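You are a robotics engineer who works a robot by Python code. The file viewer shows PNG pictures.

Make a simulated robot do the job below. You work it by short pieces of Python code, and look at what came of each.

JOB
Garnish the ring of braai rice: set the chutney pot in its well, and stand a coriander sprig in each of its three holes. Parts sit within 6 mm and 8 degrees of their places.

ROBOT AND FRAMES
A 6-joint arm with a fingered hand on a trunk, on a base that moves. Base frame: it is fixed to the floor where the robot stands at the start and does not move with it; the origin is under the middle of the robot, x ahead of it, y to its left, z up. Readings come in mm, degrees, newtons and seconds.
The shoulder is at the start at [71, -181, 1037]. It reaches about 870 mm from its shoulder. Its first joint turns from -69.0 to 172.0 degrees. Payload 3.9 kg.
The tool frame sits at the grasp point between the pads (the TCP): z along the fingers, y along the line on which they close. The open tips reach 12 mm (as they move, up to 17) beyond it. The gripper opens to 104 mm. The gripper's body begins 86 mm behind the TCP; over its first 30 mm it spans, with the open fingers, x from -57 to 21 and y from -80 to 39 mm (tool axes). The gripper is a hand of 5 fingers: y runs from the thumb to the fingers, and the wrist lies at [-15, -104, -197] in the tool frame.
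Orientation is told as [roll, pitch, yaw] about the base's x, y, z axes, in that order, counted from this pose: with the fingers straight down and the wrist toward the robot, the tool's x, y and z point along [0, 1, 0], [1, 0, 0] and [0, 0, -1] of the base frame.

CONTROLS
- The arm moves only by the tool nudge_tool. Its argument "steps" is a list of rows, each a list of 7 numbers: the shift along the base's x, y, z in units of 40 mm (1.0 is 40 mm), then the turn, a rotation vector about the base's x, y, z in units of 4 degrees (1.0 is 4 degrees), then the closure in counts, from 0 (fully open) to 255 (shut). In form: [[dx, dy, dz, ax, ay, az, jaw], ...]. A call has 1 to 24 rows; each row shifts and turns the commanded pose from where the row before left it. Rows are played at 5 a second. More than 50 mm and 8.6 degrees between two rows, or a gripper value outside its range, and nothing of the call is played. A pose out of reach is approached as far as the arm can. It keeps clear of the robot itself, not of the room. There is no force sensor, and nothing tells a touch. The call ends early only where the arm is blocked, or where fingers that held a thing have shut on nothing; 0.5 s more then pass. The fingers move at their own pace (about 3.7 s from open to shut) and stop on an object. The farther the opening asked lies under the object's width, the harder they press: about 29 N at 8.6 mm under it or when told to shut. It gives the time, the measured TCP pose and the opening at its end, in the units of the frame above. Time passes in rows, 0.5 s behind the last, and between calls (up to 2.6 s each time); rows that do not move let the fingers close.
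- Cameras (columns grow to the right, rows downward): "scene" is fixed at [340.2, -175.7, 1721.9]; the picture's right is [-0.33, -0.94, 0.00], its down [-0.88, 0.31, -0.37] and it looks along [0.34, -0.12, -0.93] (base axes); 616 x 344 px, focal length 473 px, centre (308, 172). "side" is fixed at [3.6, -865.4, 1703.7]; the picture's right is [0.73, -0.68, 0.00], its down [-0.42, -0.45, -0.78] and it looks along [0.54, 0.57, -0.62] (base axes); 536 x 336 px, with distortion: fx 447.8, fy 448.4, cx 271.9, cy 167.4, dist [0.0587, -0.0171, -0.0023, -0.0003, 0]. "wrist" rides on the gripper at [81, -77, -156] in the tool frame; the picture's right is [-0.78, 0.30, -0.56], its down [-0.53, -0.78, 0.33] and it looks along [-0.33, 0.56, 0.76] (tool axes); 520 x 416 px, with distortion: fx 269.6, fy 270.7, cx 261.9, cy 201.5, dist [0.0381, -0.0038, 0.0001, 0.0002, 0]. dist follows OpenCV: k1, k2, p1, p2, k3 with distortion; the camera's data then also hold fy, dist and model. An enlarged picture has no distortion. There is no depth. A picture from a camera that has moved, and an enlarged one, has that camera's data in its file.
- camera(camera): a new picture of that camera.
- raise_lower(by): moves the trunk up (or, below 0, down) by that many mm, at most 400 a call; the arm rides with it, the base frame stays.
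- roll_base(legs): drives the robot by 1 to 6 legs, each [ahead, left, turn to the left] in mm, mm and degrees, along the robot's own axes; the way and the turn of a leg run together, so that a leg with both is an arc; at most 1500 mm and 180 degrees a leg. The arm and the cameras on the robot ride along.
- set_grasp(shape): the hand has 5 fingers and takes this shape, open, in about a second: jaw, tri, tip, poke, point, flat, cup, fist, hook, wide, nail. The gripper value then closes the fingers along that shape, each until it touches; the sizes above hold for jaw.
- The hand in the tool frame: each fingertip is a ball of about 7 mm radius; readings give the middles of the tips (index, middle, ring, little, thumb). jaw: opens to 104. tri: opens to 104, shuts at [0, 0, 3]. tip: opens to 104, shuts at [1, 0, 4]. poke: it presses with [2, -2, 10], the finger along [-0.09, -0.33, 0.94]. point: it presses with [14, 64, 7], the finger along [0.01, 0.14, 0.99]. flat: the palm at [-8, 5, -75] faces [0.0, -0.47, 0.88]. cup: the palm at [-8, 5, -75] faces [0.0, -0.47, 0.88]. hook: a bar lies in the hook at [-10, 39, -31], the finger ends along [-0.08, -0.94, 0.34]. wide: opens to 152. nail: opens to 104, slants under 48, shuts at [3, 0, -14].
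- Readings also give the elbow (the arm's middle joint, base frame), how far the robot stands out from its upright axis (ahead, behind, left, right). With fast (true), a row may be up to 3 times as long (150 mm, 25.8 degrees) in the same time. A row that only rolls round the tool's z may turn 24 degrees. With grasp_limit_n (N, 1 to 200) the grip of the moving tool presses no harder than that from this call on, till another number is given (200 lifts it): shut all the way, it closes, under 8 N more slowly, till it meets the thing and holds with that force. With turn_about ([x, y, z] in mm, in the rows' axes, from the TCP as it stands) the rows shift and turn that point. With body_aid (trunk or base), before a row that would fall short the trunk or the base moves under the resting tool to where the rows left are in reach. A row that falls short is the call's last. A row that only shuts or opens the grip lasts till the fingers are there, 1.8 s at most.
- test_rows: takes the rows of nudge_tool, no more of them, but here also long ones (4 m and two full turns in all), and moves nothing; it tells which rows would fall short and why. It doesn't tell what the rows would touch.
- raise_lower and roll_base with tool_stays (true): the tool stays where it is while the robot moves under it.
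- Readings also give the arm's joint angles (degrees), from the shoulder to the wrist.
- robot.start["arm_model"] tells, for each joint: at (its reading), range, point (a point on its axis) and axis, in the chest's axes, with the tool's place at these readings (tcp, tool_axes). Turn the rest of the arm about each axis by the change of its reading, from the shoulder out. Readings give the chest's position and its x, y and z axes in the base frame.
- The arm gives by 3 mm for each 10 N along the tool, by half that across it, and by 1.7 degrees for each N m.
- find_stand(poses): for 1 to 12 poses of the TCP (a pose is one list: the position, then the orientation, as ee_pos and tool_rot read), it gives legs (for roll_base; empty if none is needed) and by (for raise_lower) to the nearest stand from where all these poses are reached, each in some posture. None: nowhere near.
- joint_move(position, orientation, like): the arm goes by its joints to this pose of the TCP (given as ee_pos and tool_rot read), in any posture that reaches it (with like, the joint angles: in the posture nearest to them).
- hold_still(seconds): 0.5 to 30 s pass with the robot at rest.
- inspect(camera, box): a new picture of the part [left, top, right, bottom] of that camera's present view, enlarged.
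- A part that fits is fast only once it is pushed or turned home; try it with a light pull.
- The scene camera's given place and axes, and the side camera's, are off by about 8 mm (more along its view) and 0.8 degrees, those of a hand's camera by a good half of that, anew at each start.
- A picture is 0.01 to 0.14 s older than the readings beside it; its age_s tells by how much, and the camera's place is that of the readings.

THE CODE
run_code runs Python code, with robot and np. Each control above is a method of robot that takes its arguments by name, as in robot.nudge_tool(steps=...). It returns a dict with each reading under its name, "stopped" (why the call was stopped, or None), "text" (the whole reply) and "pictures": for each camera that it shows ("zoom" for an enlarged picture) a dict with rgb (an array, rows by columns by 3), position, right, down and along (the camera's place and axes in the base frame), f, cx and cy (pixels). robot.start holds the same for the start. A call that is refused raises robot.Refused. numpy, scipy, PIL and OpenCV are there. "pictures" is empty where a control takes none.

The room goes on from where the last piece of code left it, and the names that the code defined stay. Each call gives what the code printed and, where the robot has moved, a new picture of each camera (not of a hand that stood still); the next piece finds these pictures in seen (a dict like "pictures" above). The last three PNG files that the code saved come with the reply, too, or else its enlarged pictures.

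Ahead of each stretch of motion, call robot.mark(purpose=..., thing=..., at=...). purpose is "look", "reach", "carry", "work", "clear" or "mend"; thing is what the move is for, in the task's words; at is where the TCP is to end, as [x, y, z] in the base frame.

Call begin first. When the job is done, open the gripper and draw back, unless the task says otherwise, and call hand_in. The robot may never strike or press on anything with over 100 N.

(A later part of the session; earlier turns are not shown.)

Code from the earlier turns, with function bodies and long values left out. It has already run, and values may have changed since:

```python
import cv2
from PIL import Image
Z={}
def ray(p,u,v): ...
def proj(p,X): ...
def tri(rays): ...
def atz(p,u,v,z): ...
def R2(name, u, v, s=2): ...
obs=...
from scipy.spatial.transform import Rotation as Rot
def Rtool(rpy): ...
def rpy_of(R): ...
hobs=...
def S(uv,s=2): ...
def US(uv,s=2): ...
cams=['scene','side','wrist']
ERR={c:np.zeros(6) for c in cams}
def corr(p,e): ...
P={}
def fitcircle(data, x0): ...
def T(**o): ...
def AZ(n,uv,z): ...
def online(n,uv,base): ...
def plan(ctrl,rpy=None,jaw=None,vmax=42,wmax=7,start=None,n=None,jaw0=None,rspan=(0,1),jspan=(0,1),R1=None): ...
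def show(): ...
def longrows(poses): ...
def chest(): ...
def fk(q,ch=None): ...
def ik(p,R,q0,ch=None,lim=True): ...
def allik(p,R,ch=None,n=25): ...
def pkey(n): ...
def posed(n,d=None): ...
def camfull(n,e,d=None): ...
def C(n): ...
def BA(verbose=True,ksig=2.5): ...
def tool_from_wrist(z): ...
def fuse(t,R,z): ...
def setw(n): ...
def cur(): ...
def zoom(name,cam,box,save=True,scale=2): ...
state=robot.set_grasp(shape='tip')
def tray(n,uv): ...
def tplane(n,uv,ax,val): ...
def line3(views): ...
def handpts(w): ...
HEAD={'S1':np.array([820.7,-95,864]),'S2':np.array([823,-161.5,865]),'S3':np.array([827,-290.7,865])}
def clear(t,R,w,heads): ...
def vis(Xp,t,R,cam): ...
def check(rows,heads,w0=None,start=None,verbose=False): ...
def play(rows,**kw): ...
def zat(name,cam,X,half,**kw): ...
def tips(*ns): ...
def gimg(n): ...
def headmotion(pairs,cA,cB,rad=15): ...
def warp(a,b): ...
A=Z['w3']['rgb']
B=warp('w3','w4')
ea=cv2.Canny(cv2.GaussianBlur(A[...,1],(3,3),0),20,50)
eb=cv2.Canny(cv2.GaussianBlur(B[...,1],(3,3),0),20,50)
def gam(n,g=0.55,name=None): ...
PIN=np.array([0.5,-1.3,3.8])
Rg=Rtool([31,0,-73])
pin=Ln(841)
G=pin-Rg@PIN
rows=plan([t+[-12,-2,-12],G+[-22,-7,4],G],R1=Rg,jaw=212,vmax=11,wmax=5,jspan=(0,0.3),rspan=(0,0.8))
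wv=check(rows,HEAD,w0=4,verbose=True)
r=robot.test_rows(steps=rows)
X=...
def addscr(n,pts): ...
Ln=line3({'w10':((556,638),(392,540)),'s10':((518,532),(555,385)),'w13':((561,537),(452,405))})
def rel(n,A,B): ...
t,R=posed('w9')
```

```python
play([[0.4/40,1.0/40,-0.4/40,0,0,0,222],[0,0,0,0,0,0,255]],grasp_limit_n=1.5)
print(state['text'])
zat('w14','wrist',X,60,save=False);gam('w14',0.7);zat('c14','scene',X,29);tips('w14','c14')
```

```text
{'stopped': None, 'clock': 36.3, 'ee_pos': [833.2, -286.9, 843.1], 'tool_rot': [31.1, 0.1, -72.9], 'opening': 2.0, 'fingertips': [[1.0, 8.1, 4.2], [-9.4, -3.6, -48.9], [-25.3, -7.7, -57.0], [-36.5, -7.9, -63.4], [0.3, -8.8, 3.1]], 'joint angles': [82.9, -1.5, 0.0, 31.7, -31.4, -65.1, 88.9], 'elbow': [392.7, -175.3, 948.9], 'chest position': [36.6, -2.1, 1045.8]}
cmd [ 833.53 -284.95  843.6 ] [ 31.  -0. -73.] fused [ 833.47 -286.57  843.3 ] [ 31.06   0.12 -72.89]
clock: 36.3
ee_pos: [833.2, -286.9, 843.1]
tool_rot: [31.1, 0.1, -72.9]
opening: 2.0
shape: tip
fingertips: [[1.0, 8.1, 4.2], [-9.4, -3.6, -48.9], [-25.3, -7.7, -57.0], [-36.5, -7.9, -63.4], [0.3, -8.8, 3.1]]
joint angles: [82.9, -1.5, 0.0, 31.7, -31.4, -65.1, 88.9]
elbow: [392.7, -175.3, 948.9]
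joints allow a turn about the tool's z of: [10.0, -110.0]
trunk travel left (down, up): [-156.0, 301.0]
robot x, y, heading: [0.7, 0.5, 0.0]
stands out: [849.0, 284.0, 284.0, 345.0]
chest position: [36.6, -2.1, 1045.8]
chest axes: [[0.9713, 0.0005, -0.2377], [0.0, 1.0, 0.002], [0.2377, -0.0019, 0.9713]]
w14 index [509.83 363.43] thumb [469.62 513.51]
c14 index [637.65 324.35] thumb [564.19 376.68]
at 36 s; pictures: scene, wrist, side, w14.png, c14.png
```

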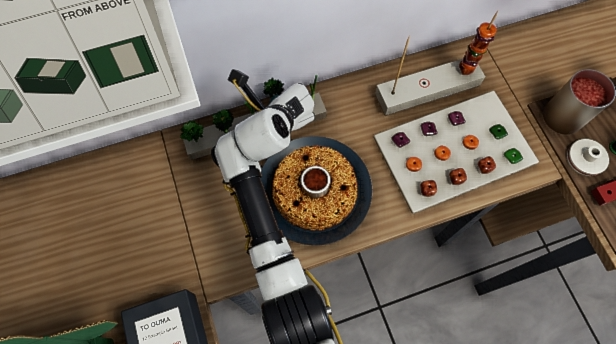

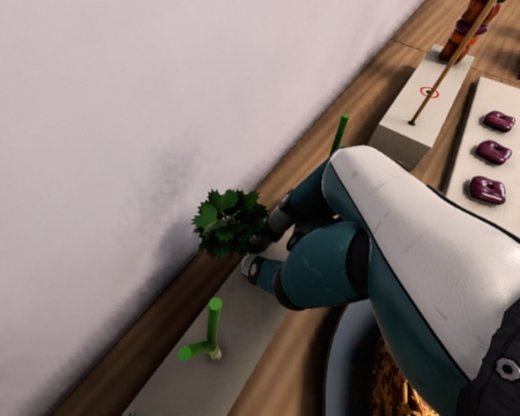

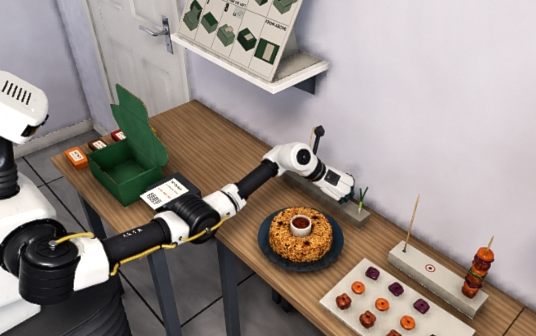

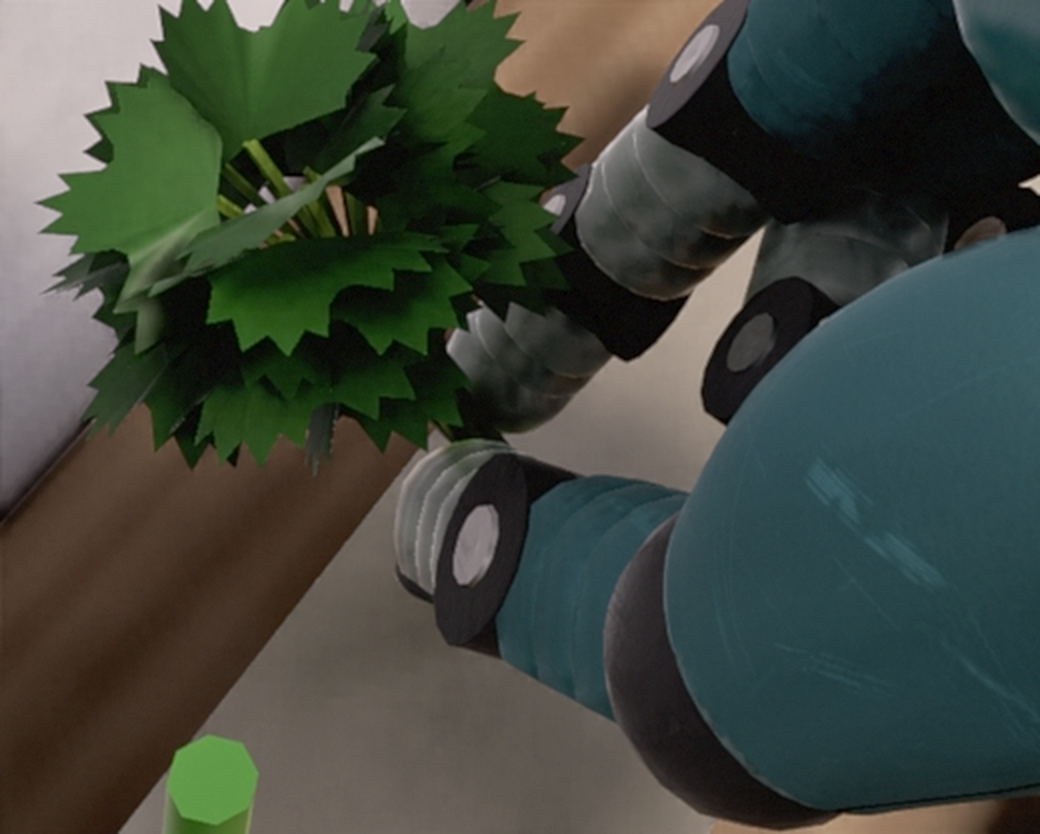

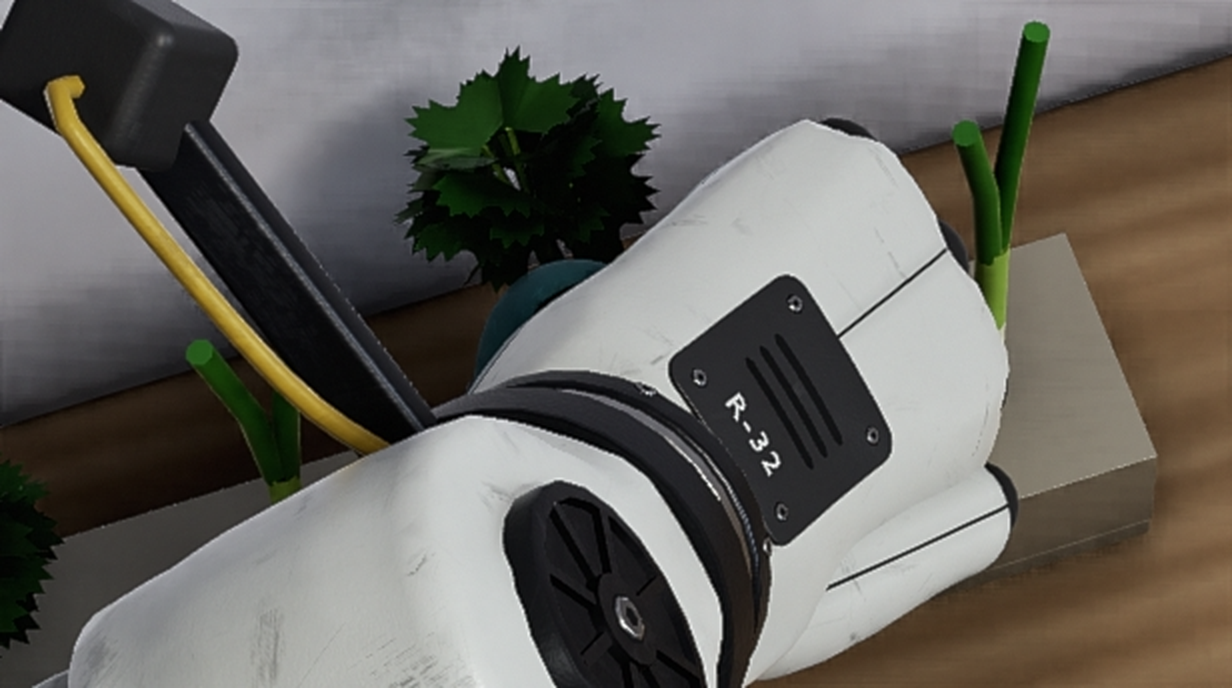

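```python
t,R=cur();piv=np.array([822.8,-288.5,809.5]);d=Ln(860)-Ln(820);d/=np.linalg.norm(d)
ax=np.cross(d,[0,0,1.]);ang=np.degrees(np.arcsin(np.linalg.norm(ax)));ax/=np.linalg.norm(ax);print(ang,ax)
N=7;w=np.array([min(i+0.6,N-i-0.4,2.2) for i in range(N)]);f=np.r_[0,np.cumsum(w)/w.sum()]
PIN=np.array([0.6,-0.4,3.7])
pe=piv+Rot.from_rotvec(np.radians(ang)*ax).apply(t+R@PIN-piv);fix=np.r_[piv[:2]-pe[:2],-1.5];print(pe,fix)
Ps=np.array([piv+Rot.from_rotvec(np.radians(ang*u)*ax).apply(t-piv)+fix*u for u in f])
rows=[[*map(float,(Ps[i+1]-Ps[i])/40),*map(float,ax*ang*(f[i+1]-f[i])/4),255] for i in range(N)]
wv=check(rows,{k:HEAD[k] for k in('S1','S2')})
if min(wv.values())>2:
    play(rows)
    X=cur()[0]
    zat('w15','wrist',X,60,save=False);gam('w15',0.7);zat('c15','scene',X,29);zat('s15','side',X,28);tips('w15','c15')
```

```text
25.154873589730148 [ 0.34 -0.94  0.  ]
[ 822.13 -290.35  843.09] [ 0.67  1.85 -1.5 ]
7 rows {'pot': 13, 'ring': 7, 'rack': 21, 'wall': 45, 'S1': 133, 'S2': 72, 'O1': 25, 'O2': 14} q [ 62.  -1.  34. -31. -65.  89.   0.] [ 81.   1.  62. -26. -53.  97.   0.]
{'stopped': None, 'clock': 38.7, 'ee_pos': [819.3, -289.8, 844.1], 'tool_rot': [56.3, 1.2, -72.7], 'opening': 2.1, 'fingertips': [[1.0, 8.1, 4.2], [-9.2, -4.0, -50.0], [-24.9, -6.0, -57.7], [-36.5, -7.9, -63.4], [0.3, -8.8, 3.1]], 'joint angles': [61.5, 0.6, 0.0, 63.1, -26.7, -53.4, 97.6], 'elbow': [337.3, -184.8, 836.0], 'chest position': [36.2, -2.2, 1045.8]}
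cmd [ 819.73 -288.31  843.44] [ 56.13   1.2  -72.73] fused [ 818.94 -289.91  843.17] [ 56.28   1.17 -72.75]
w15 index [516.43 356.63] thumb [476.22 506.71]
c15 index [641.95 307.35] thumb [568.94 361.58]
at 39 s; pictures: scene, wrist, side, w15.png, c15.png, s15.png
```

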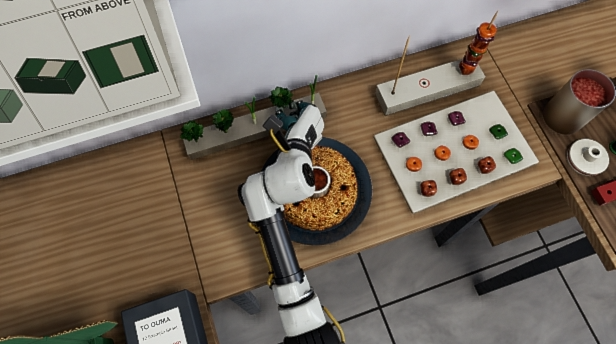

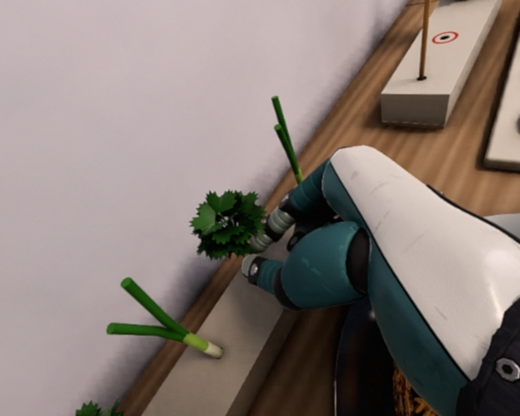

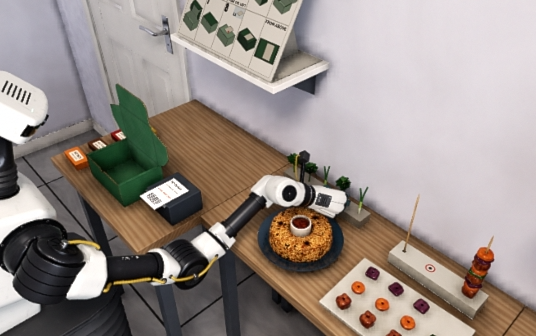

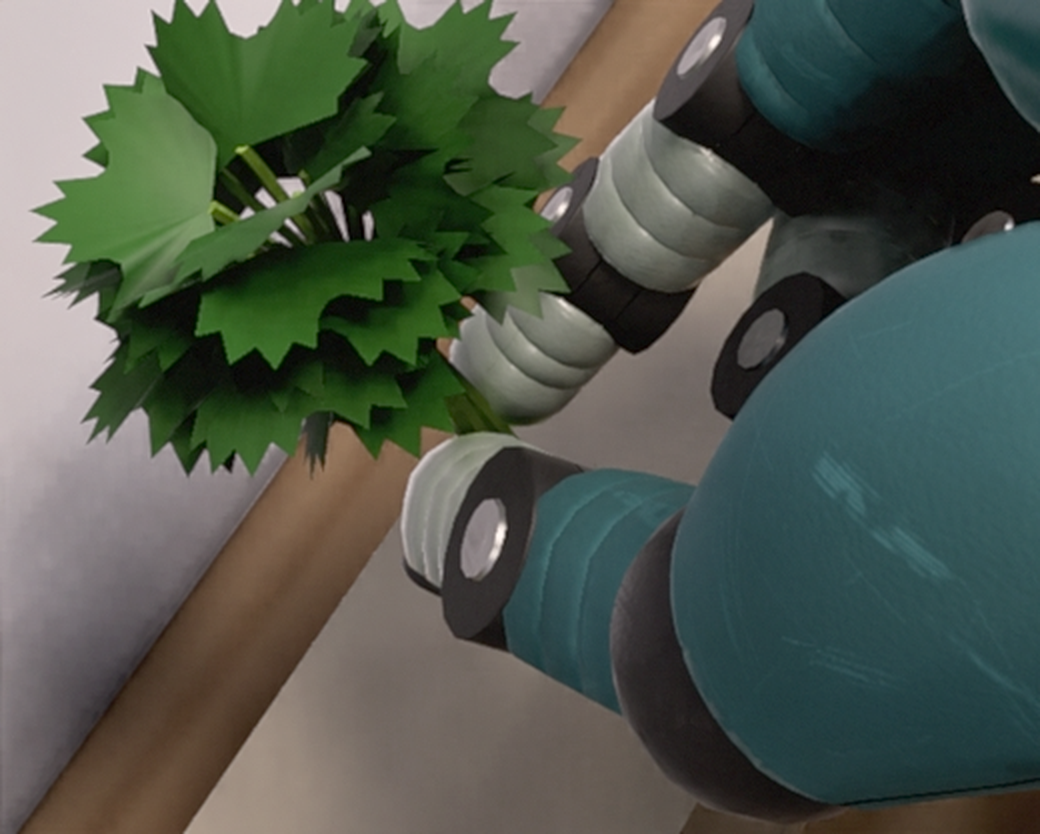

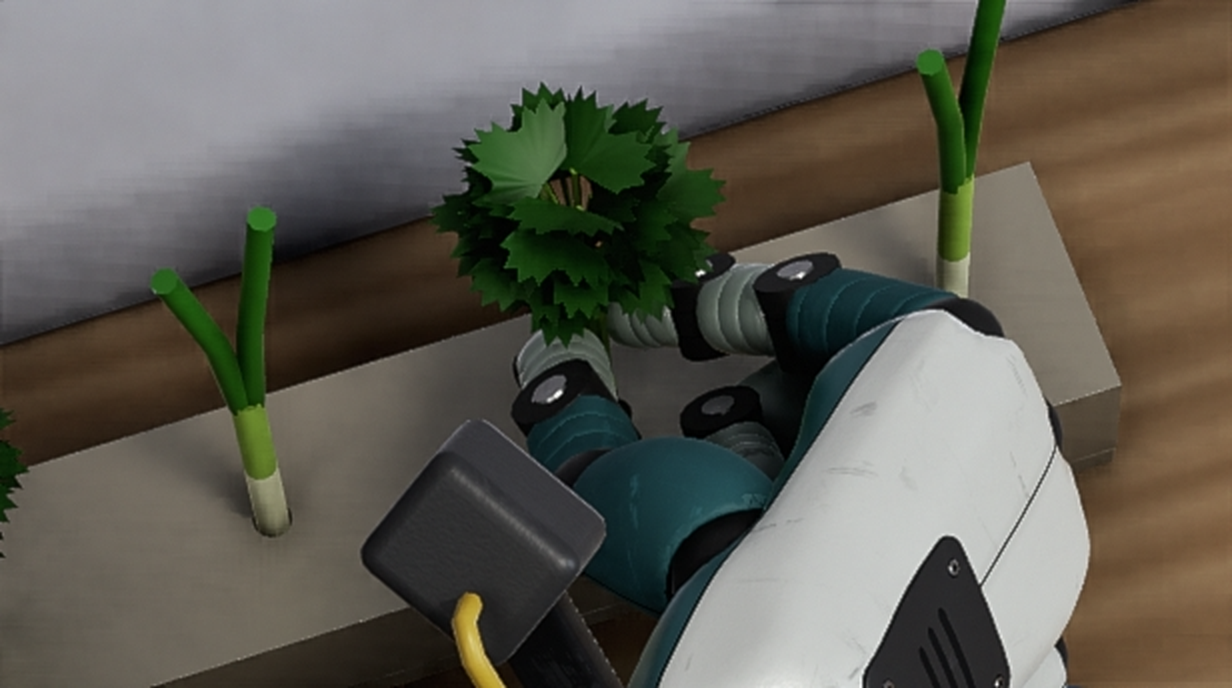

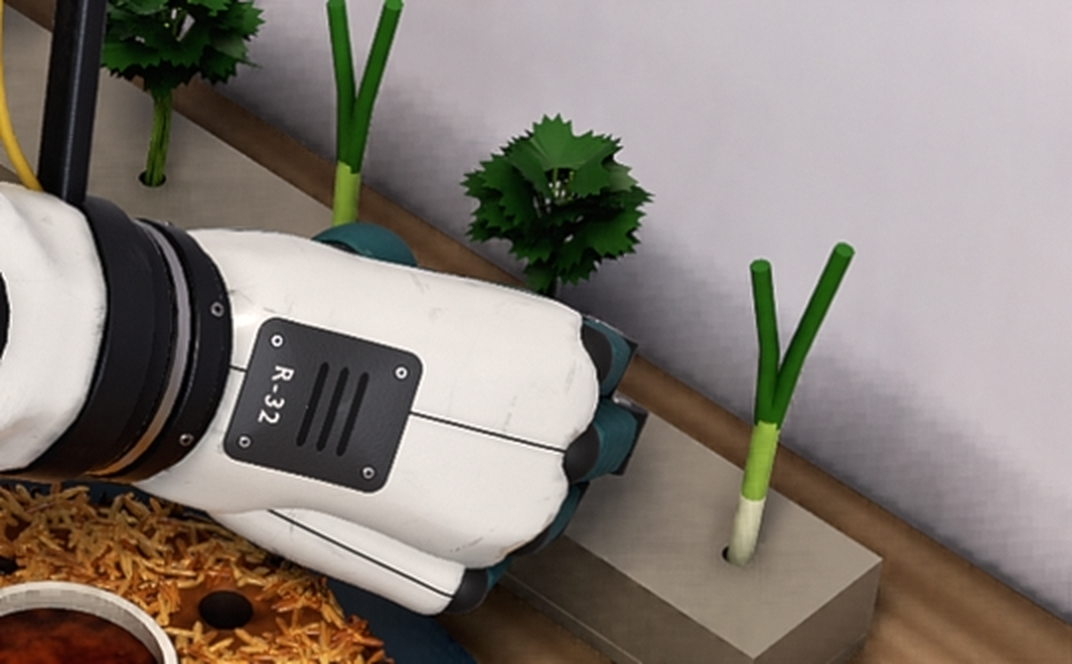

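```python
lb=[T(w15=(243,151),c15=(575,172))[0],T(w15=(212,208),c15=(548,184))[0]];print(lb)
t,R=cur();hd=np.mean(lb,0)-np.array([2.0,1.0,7.3]);print('head',hd,'pinch',t+R@PIN)
for ps in(-90,-100,-105,-110):
    Rp=Rtool([55,1.2,ps]);pin=P['H3']+[0,0,47];tp=pin-Rp@PIN
    print(ps,[[vis(pin-[0,0,h],tp,Rp,k) for k in cams] for h in(30,37,47)],clear(tp-[0,0,32],Rp,12,{}))
Rp=Rtool([55,1.2,-105]);tp=pin-Rp@PIN
rows=plan([t+[0,0,75],t+[0,0,85],[700,-335,905],tp+[0,0,28],tp],R1=Rp,vmax=22,rspan=(0.15,0.9))
wv=check(rows,{k:HEAD[k] for k in('S1','S2')},verbose=True)
if min(wv.values())>2:
    robot.mark(purpose='carry',thing='coriander sprig',at=[float(x) for x in tp-[0,0,32]])
    play(rows)
    X=cur()[0]
    zat('w16','wrist',X,60,save=False);gam('w16',0.7);zat('c16','scene',X,29,save=False);gam('c16',0.7);zat('s16','side',X,28,save=False);gam('s16',0.7);tips('w16','c16','s16')
```

```text
[array([ 827.95, -287.59,  888.21]), array([ 828.46, -282.64,  886.34])]
head [ 826.2  -286.11  879.97] pinch [ 822.07 -288.49  841.63]
-90 [[0, -4, -3], [1, -7, -4], [2, -3, -6]] {'pot': 11, 'ring': 5, 'rack': 181, 'wall': 268, 'O1': 225, 'O2': 197}
-100 [[0, -2, -3], [2, -1, -4], [5, 1, -6]] {'pot': 8, 'ring': 5, 'rack': 179, 'wall': 267, 'O1': 223, 'O2': 197}
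-105 [[0, -2, -3], [2, 3, -4], [5, 4, -6]] {'pot': 6, 'ring': 5, 'rack': 178, 'wall': 266, 'O1': 222, 'O2': 196}
-110 [[0, 0, -3], [2, 4, -4], [5, 8, -6]] {'pot': 4, 'ring': 4, 'rack': 177, 'wall': 265, 'O1': 220, 'O2': 195}
[ 818.94 -289.91  847.32] [ 56.   1. -73.] 4 [ 62.   1.  63. -26. -53.  97.] {'ring': 10}
[ 818.84 -289.95  858.37] [ 56.   1. -73.] 4 [ 63.   1.  64. -26. -55.  97.] {}
[ 817.65 -290.38  876.27] [ 56.   1. -73.] 4 [ 64.   1.  65. -25. -57.  95.] {'O2': 12}
[ 811.03 -292.73  895.54] [ 56.   1. -75.] 4 [ 65.   1.  67. -26. -61.  96.] {}
[ 795.19 -298.09  907.23] [ 56.   1. -78.] 4 [ 64.  -0.  71. -29. -65.  97.] {}
[ 775.93 -304.28  911.49] [ 56.   1. -81.] 4 [ 62.  -0.  76. -32. -69.  98.] {}
[ 756.15 -310.33  912.55] [ 56.   1. -85.] 4 [ 60.  -1.  80. -34. -73.  99.] {}
[ 736.27 -316.12  912.12] [ 56.   1. -88.] 4 [ 58.  -1.  84. -37. -76. 100.] {}
[ 716.34 -321.63  910.85] [ 56.   1. -91.] 4 [ 56.  -2.  87. -40. -78. 101.] {}
[ 696.38 -326.86  908.99] [ 55.   1. -94.] 4 [ 54.  -2.  90. -43. -81. 102.] {}
[ 676.39 -331.76  906.6 ] [ 55.   1. -98.] 4 [ 52.  -3.  93. -45. -83. 103.] {}
[ 656.41 -336.3   903.55] [  55.    1. -101.] 4 [ 50.  -3.  96. -48. -86. 104.] {}
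[ 636.54 -340.36  899.32] [  55.    1. -104.] 4 [ 48.  -4.  99. -51. -88. 105.] {}
[ 619.96 -343.28  893.21] [  55.    1. -105.] 4 [ 46.  -4. 102. -52. -88. 105.] {}
[ 612.16 -344.4   885.75] [  55.    1. -105.] 4 [ 44.  -4. 103. -52. -88. 105.] {}
[ 611.33 -344.5   881.72] [  55.    1. -105.] 4 [ 43.  -4. 103. -52. -88. 105.] {}
16 rows {'pot': 16, 'ring': 10, 'rack': 26, 'wall': 58, 'S1': 148, 'S2': 83, 'O1': 37, 'O2': 12} q [ 43.  -4.  63. -52. -88.  95.   0.] [ 65.   1. 103. -25. -53. 105.   0.]
{'stopped': None, 'clock': 42.2, 'ee_pos': [611.2, -344.1, 882.5], 'tool_rot': [54.7, 1.4, -104.8], 'opening': 2.1, 'fingertips': [[1.0, 8.1, 4.2], [-9.2, -4.0, -50.0], [-24.9, -6.0, -57.7], [-36.5, -7.9, -63.4], [0.3, -8.8, 3.1]], 'joint angles': [43.9, -4.6, 0.0, 103.5, -52.2, -88.2, 104.6], 'elbow': [262.9, -152.5, 768.7], 'chest position': [34.7, -1.4, 1045.3]}
cmd [ 612.12 -342.9   881.98] [  54.85    1.23 -104.98] fused [ 611.52 -344.06  882.58] [  54.67    1.31 -104.89]
w16 index [516.43 356.63] thumb [476.22 506.71]
c16 index [666.93 324.8 ] thumb [562.83 339.48]
s16 index [573.24 357.14] thumb [526.58 307.26]
at 42 s; pictures: scene, wrist, side, w16.png, c16.png, s16.png
```

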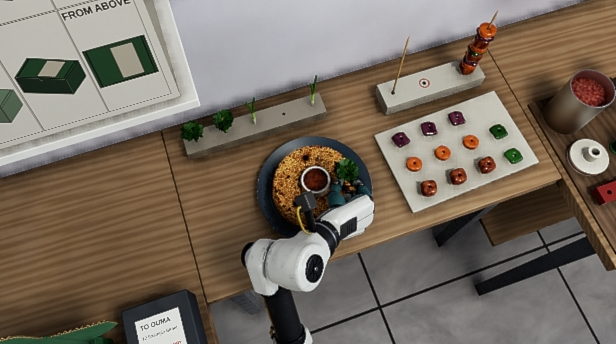

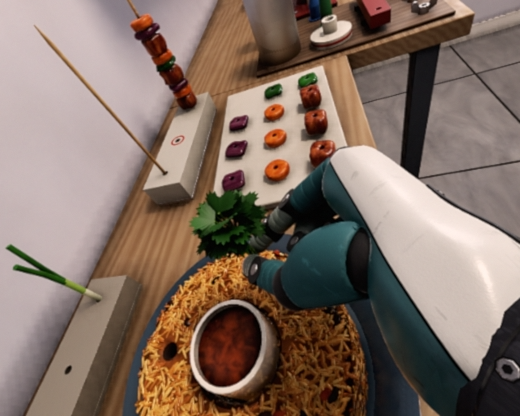

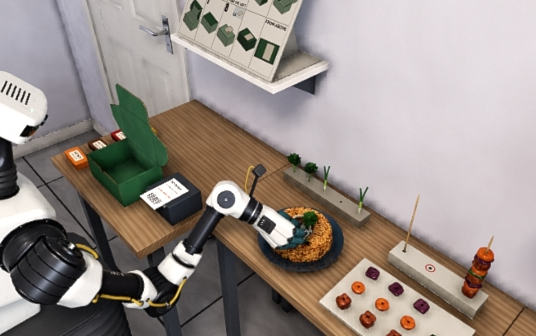

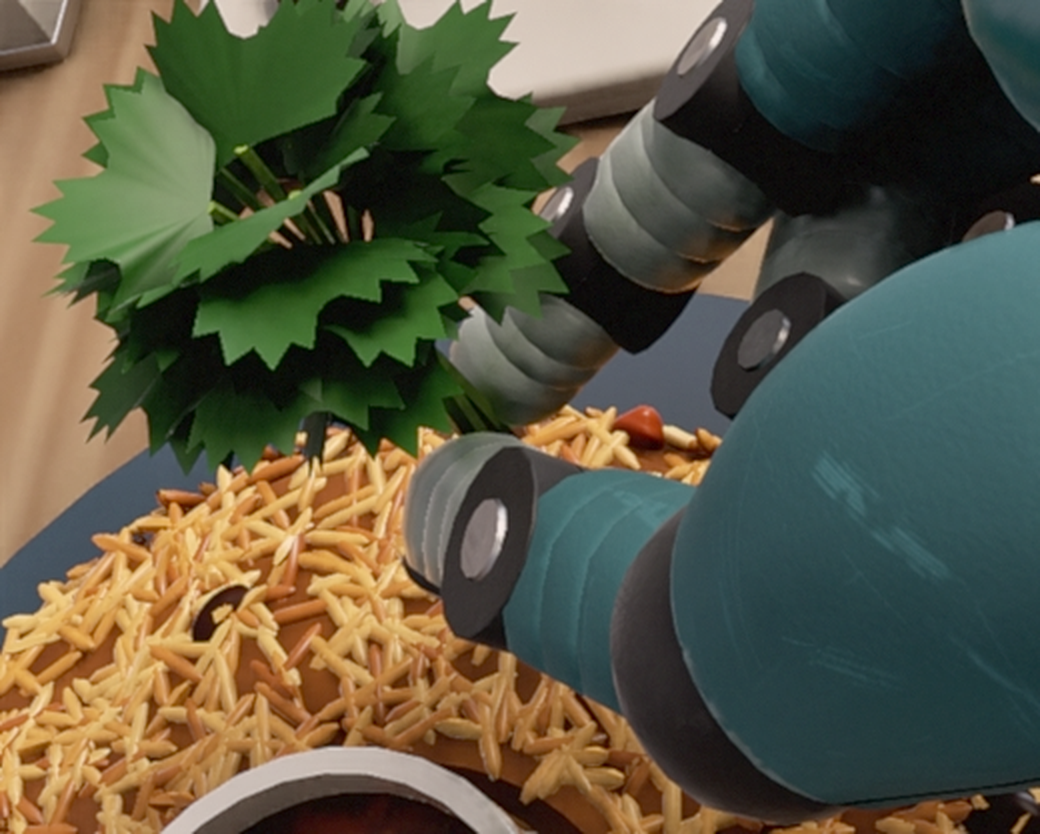

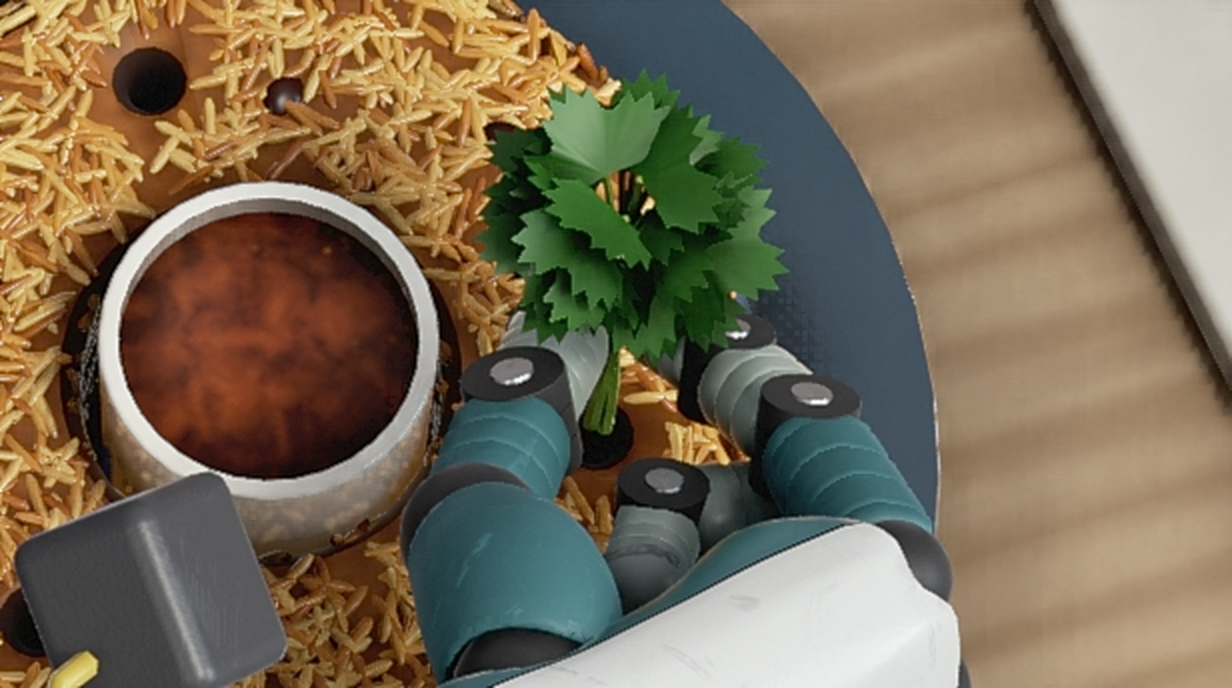

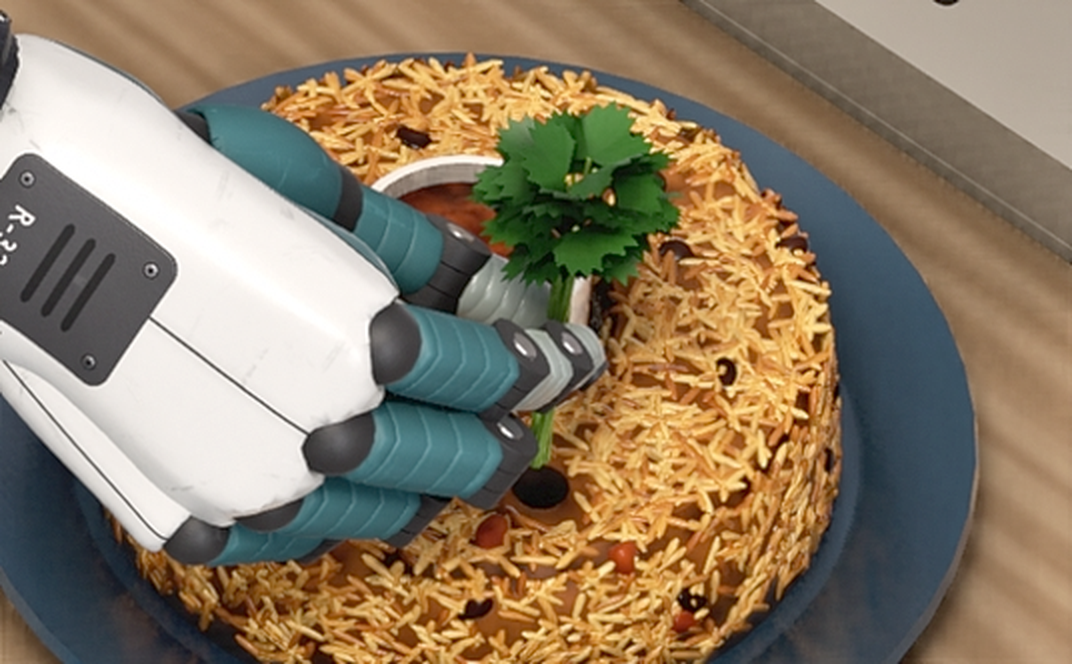

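```python
foot,e=T(c16=(598,423),s16=(538,461));hole=T(c16=(596,435),s16=(540,487))[0];print(foot,e,hole,P['H3'])
Ls=line3({'c16':((598,423),(611,340)),'s16':((538,461),(563,282))});print(Ls(842),Ls(880),Ls(920));t,R=cur();print(t+R@PIN)
print([T(w16=(242,151),c16=(640,170))[0],T(w16=(212,208),c16=(610,172))[0]])
```

```text
[ 613.97 -344.34  841.09] [np.float64(0.16755430144079542), np.float64(0.16755430144060926)] [ 614.67 -344.89  832.69] [ 614.7  -344.95  833.1 ]
[ 614.14 -344.44  842.  ] [ 616.41 -344.96  880.  ] [ 618.79 -345.52  920.  ]
[ 614.89 -344.51  880.93]
[array([ 623.11, -348.74,  925.62]), array([ 625.43, -344.47,  924.04])]
at 42 s; pictures: none, as the robot has not moved
```

```python
def insert(foot,dirn,hole,depth,frac=1.0,vmax=6):
    t,R=cur();d=dirn/np.linalg.norm(dirn);ax=np.cross(d,[0,0,1.])*frac;Q=Rot.from_rotvec(ax)
    arm=Q.apply(t-foot);end=hole-[0,0,depth]+arm;top=np.r_[end[:2],t[2]-3]
    return plan([top,top-[0,0,2],top-[0,0,4],end],R1=Q.as_matrix()@R,vmax=vmax,rspan=(0,0.3))
rows=insert(foot,Ls(880)-Ls(842),P['H3'],24,0.6)
wv=check(rows,{},verbose=True)
if min(wv.values())>=2:
    play(rows)
    zat('w17','wrist',cur()[0],60,save=False);gam('w17',0.7);zat('c17','scene',X,29,save=False);gam('c17',0.7);zat('s17','side',X,28,save=False);gam('s17',0.7)
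```

```text
[ 611.29 -344.15  881.57] [  55.    1. -105.] 4 [ 44.  -4. 103. -51. -88. 105.] {}
[ 610.93 -344.28  878.83] [  55.    1. -105.] 4 [ 43.  -4. 103. -51. -87. 106.] {}
[ 610.8  -344.32  874.33] [  56.    1. -105.] 4 [ 42.  -4. 104. -52. -86. 107.] {}
[ 610.78 -344.33  869.14] [  57.    1. -105.] 4 [ 41.  -4. 103. -52. -85. 108.] {}
[ 610.78 -344.33  863.95] [  57.    1. -105.] 4 [ 40.  -4. 103. -52. -84. 109.] {'pot': 14}
[ 610.78 -344.33  858.76] [  57.    1. -105.] 4 [ 40.  -4. 103. -52. -84. 110.] {'pot': 12, 'ring': 12}
[ 610.78 -344.33  854.26] [  57.    1. -105.] 4 [ 39.  -4. 103. -52. -83. 110.] {'pot': 10, 'ring': 9}
[ 610.78 -344.33  851.5 ] [  57.    1. -105.] 4 [ 39.  -4. 103. -52. -83. 111.] {'pot': 9, 'ring': 6}
[ 610.78 -344.33  850.46] [  57.    1. -105.] 4 [ 39.  -4. 103. -52. -83. 111.] {'pot': 9, 'ring': 5}
9 rows {'pot': 9, 'ring': 5, 'rack': 180, 'wall': 267, 'O1': 222, 'O2': 195} q [ 39.  -4. 103. -52. -88. 105.   0.] [ 44.  -4. 104. -51. -83. 111.   0.]
{'stopped': None, 'clock': 44.4, 'ee_pos': [611.2, -343.7, 849.7], 'tool_rot': [56.8, 1.1, -104.9], 'opening': 2.1, 'fingertips': [[1.0, 8.1, 4.2], [-9.2, -4.0, -50.0], [-24.9, -6.0, -57.7], [-36.5, -7.9, -63.4], [0.3, -8.8, 3.1]], 'joint angles': [38.5, -4.7, 0.0, 102.9, -53.1, -82.5, 110.4], 'elbow': [238.1, -157.0, 752.8], 'chest position': [34.6, -1.3, 1045.3]}
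cmd [ 611.38 -343.17  849.87] [  56.94    1.3  -104.93] fused [ 610.52 -343.    849.5 ] [  56.81    1.12 -104.91]
at 44 s; pictures: scene, wrist, side, w17.png, c17.png, s17.png
```

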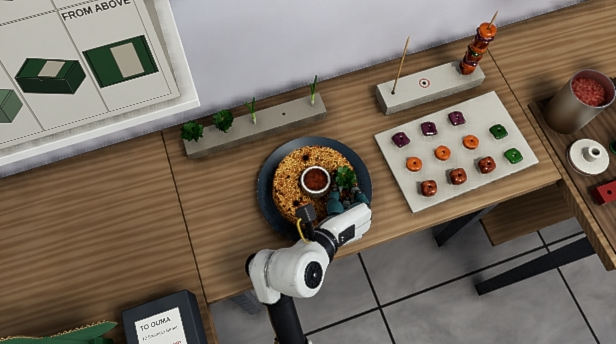

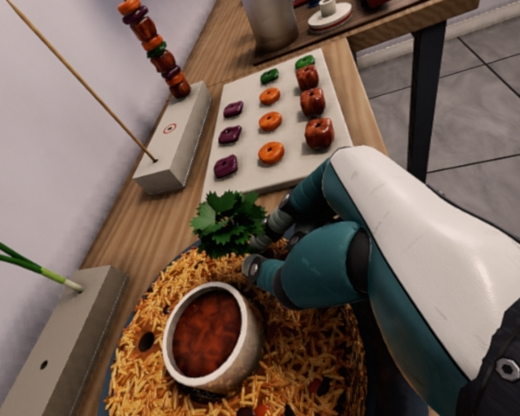

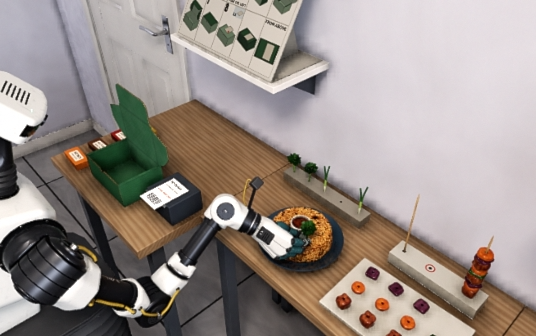

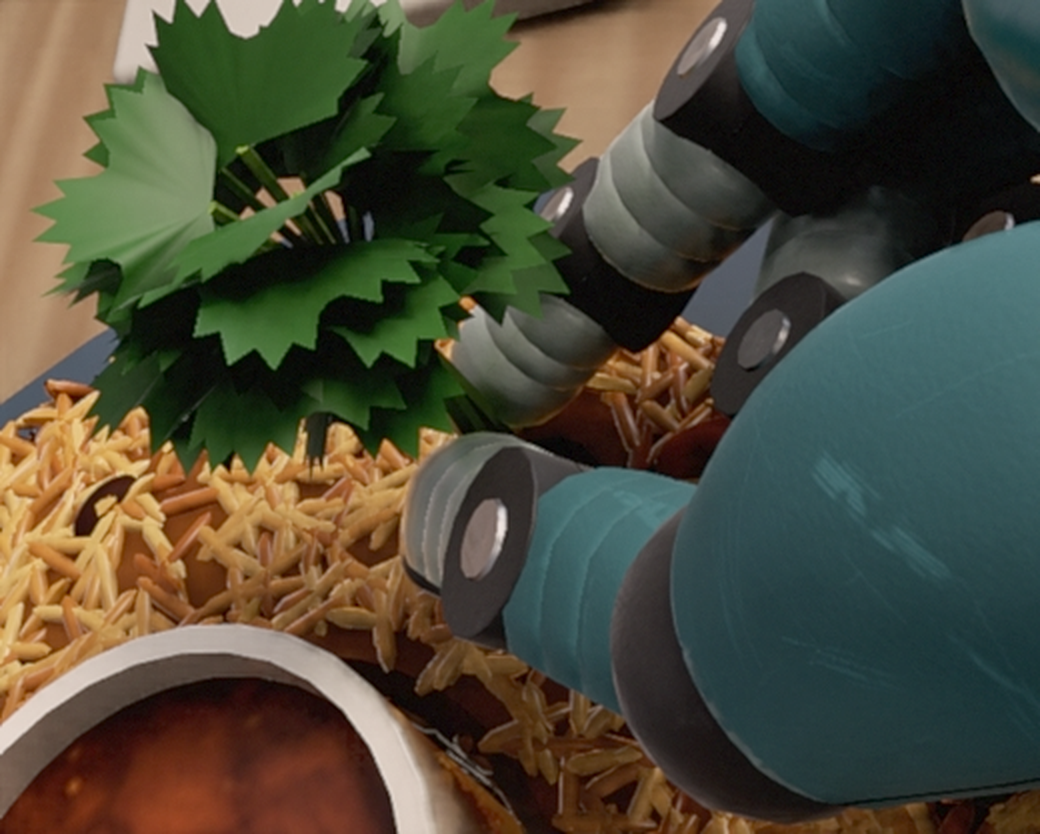

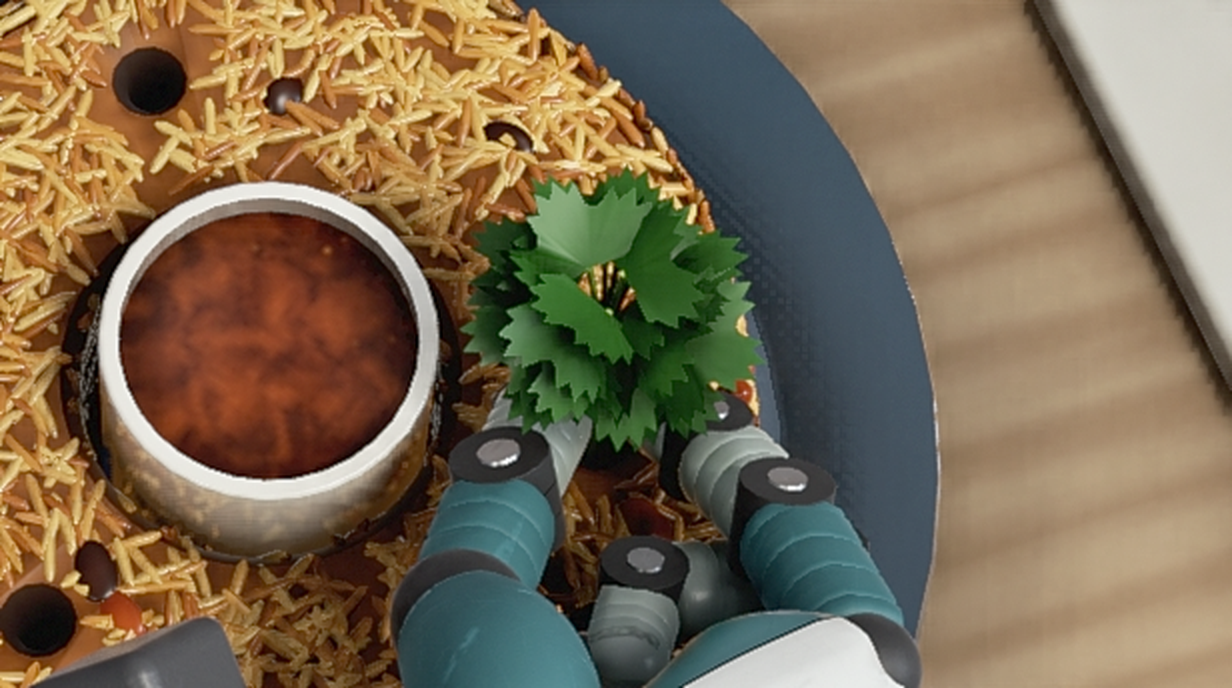

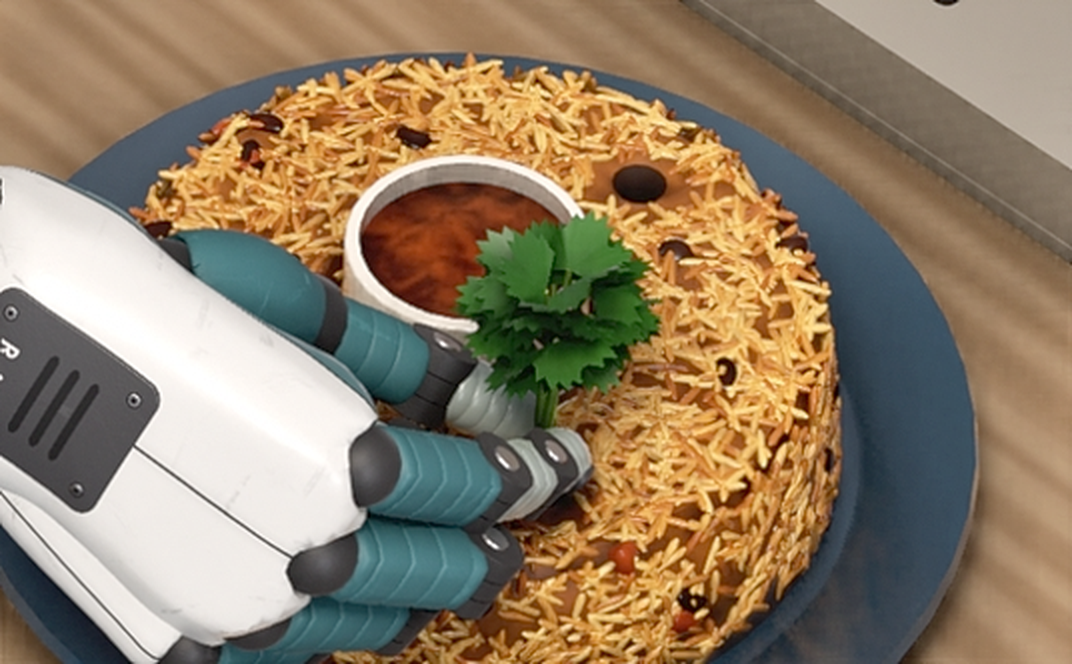

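```python
lb0=np.array([T(w17=(243,151),c17=(620,273))[0],T(w17=(213,208),c17=(590,270))[0]]);print(lb0)
def release(back=36,up=16,side=0):
    t,R=cur();a=np.cross([0,0,1.],R[:,1]);a/=np.linalg.norm(a)
    return [[0,0,0,0,0,0,215]]+plan([t-a*back*0.7+[0,0,2],t-a*back+[0,side,up]],jaw0=215,jaw=208,vmax=12)
rows=release(40,18,4);HP3=P['H3']+[0,0,48]
wv=check(rows,{'h3':HP3},w0=12,verbose=True)
robot.mark(purpose='clear',thing='coriander sprig',at=[float(x) for x in cur()[0]+40*np.sum(rows,0)[:3]])
play(rows)
zat('w18','wrist',HP3-[0,0,15],75,save=False);gam('w18',0.7);zat('c18','scene',X,29,save=False);gam('c18',0.7);zat('s18','side',X,28,save=False);gam('s18',0.7)
```

```text
[[ 619.47 -346.33  893.91]
 [ 622.37 -342.33  892.09]]
[ 610.52 -343.    849.5 ] [  57.    1. -105.] 16 [ 39.  -4. 102. -52. -82. 111.] {'pot': 5, 'ring': 4, 'h3': 8}
[ 608.4  -342.43  849.68] [  57.    1. -105.] 16 [ 38.  -4. 103. -53. -83. 111.] {'pot': 6, 'ring': 5, 'h3': 9}
[ 602.78 -340.85  850.41] [  57.    1. -105.] 17 [ 38.  -5. 104. -53. -83. 110.] {'pot': 10, 'ring': 6, 'h3': 10}
[ 593.87 -338.1   852.49] [  57.    1. -105.] 18 [ 37.  -5. 106. -53. -83. 109.] {'ring': 8, 'h3': 12}
[ 584.24 -334.65  856.58] [  57.    1. -105.] 18 [ 36.  -6. 108. -54. -84. 107.] {'ring': 12}
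[ 576.93 -331.46  861.83] [  57.    1. -105.] 19 [ 36.  -7. 110. -55. -85. 106.] {}
[ 573.13 -329.46  865.85] [  57.    1. -105.] 19 [ 36.  -8. 111. -55. -85. 105.] {}
[ 571.87 -328.71  867.5 ] [  57.    1. -105.] 19 [ 36.  -8. 112. -56. -85. 105.] {}
8 rows {'pot': 5, 'ring': 4, 'rack': 178, 'wall': 266, 'h3': 8, 'O1': 220, 'O2': 196} q [ 36.  -8. 102. -56. -85. 105.   0.] [ 39.  -4. 112. -52. -82. 111.   0.]
{'stopped': None, 'clock': 47.1, 'ee_pos': [571.2, -329.1, 866.7], 'tool_rot': [56.8, 1.1, -104.9], 'opening': 15.9, 'fingertips': [[0.0, 15.6, 4.1], [-8.9, -4.9, -47.8], [-25.0, -6.6, -56.0], [-37.1, -7.8, -62.0], [0.3, -16.6, 3.0]], 'joint angles': [36.0, -9.0, 0.0, 111.8, -56.4, -85.0, 104.1], 'elbow': [221.0, -127.0, 744.5], 'chest position': [34.3, -1.2, 1045.4]}
cmd [ 572.72 -328.87  867.87] [  56.94    1.3  -104.93] fused [ 571.1  -329.09  867.33] [  56.78    1.11 -104.89]
at 47 s; pictures: scene, wrist, side, w18.png, c18.png, s18.png
```

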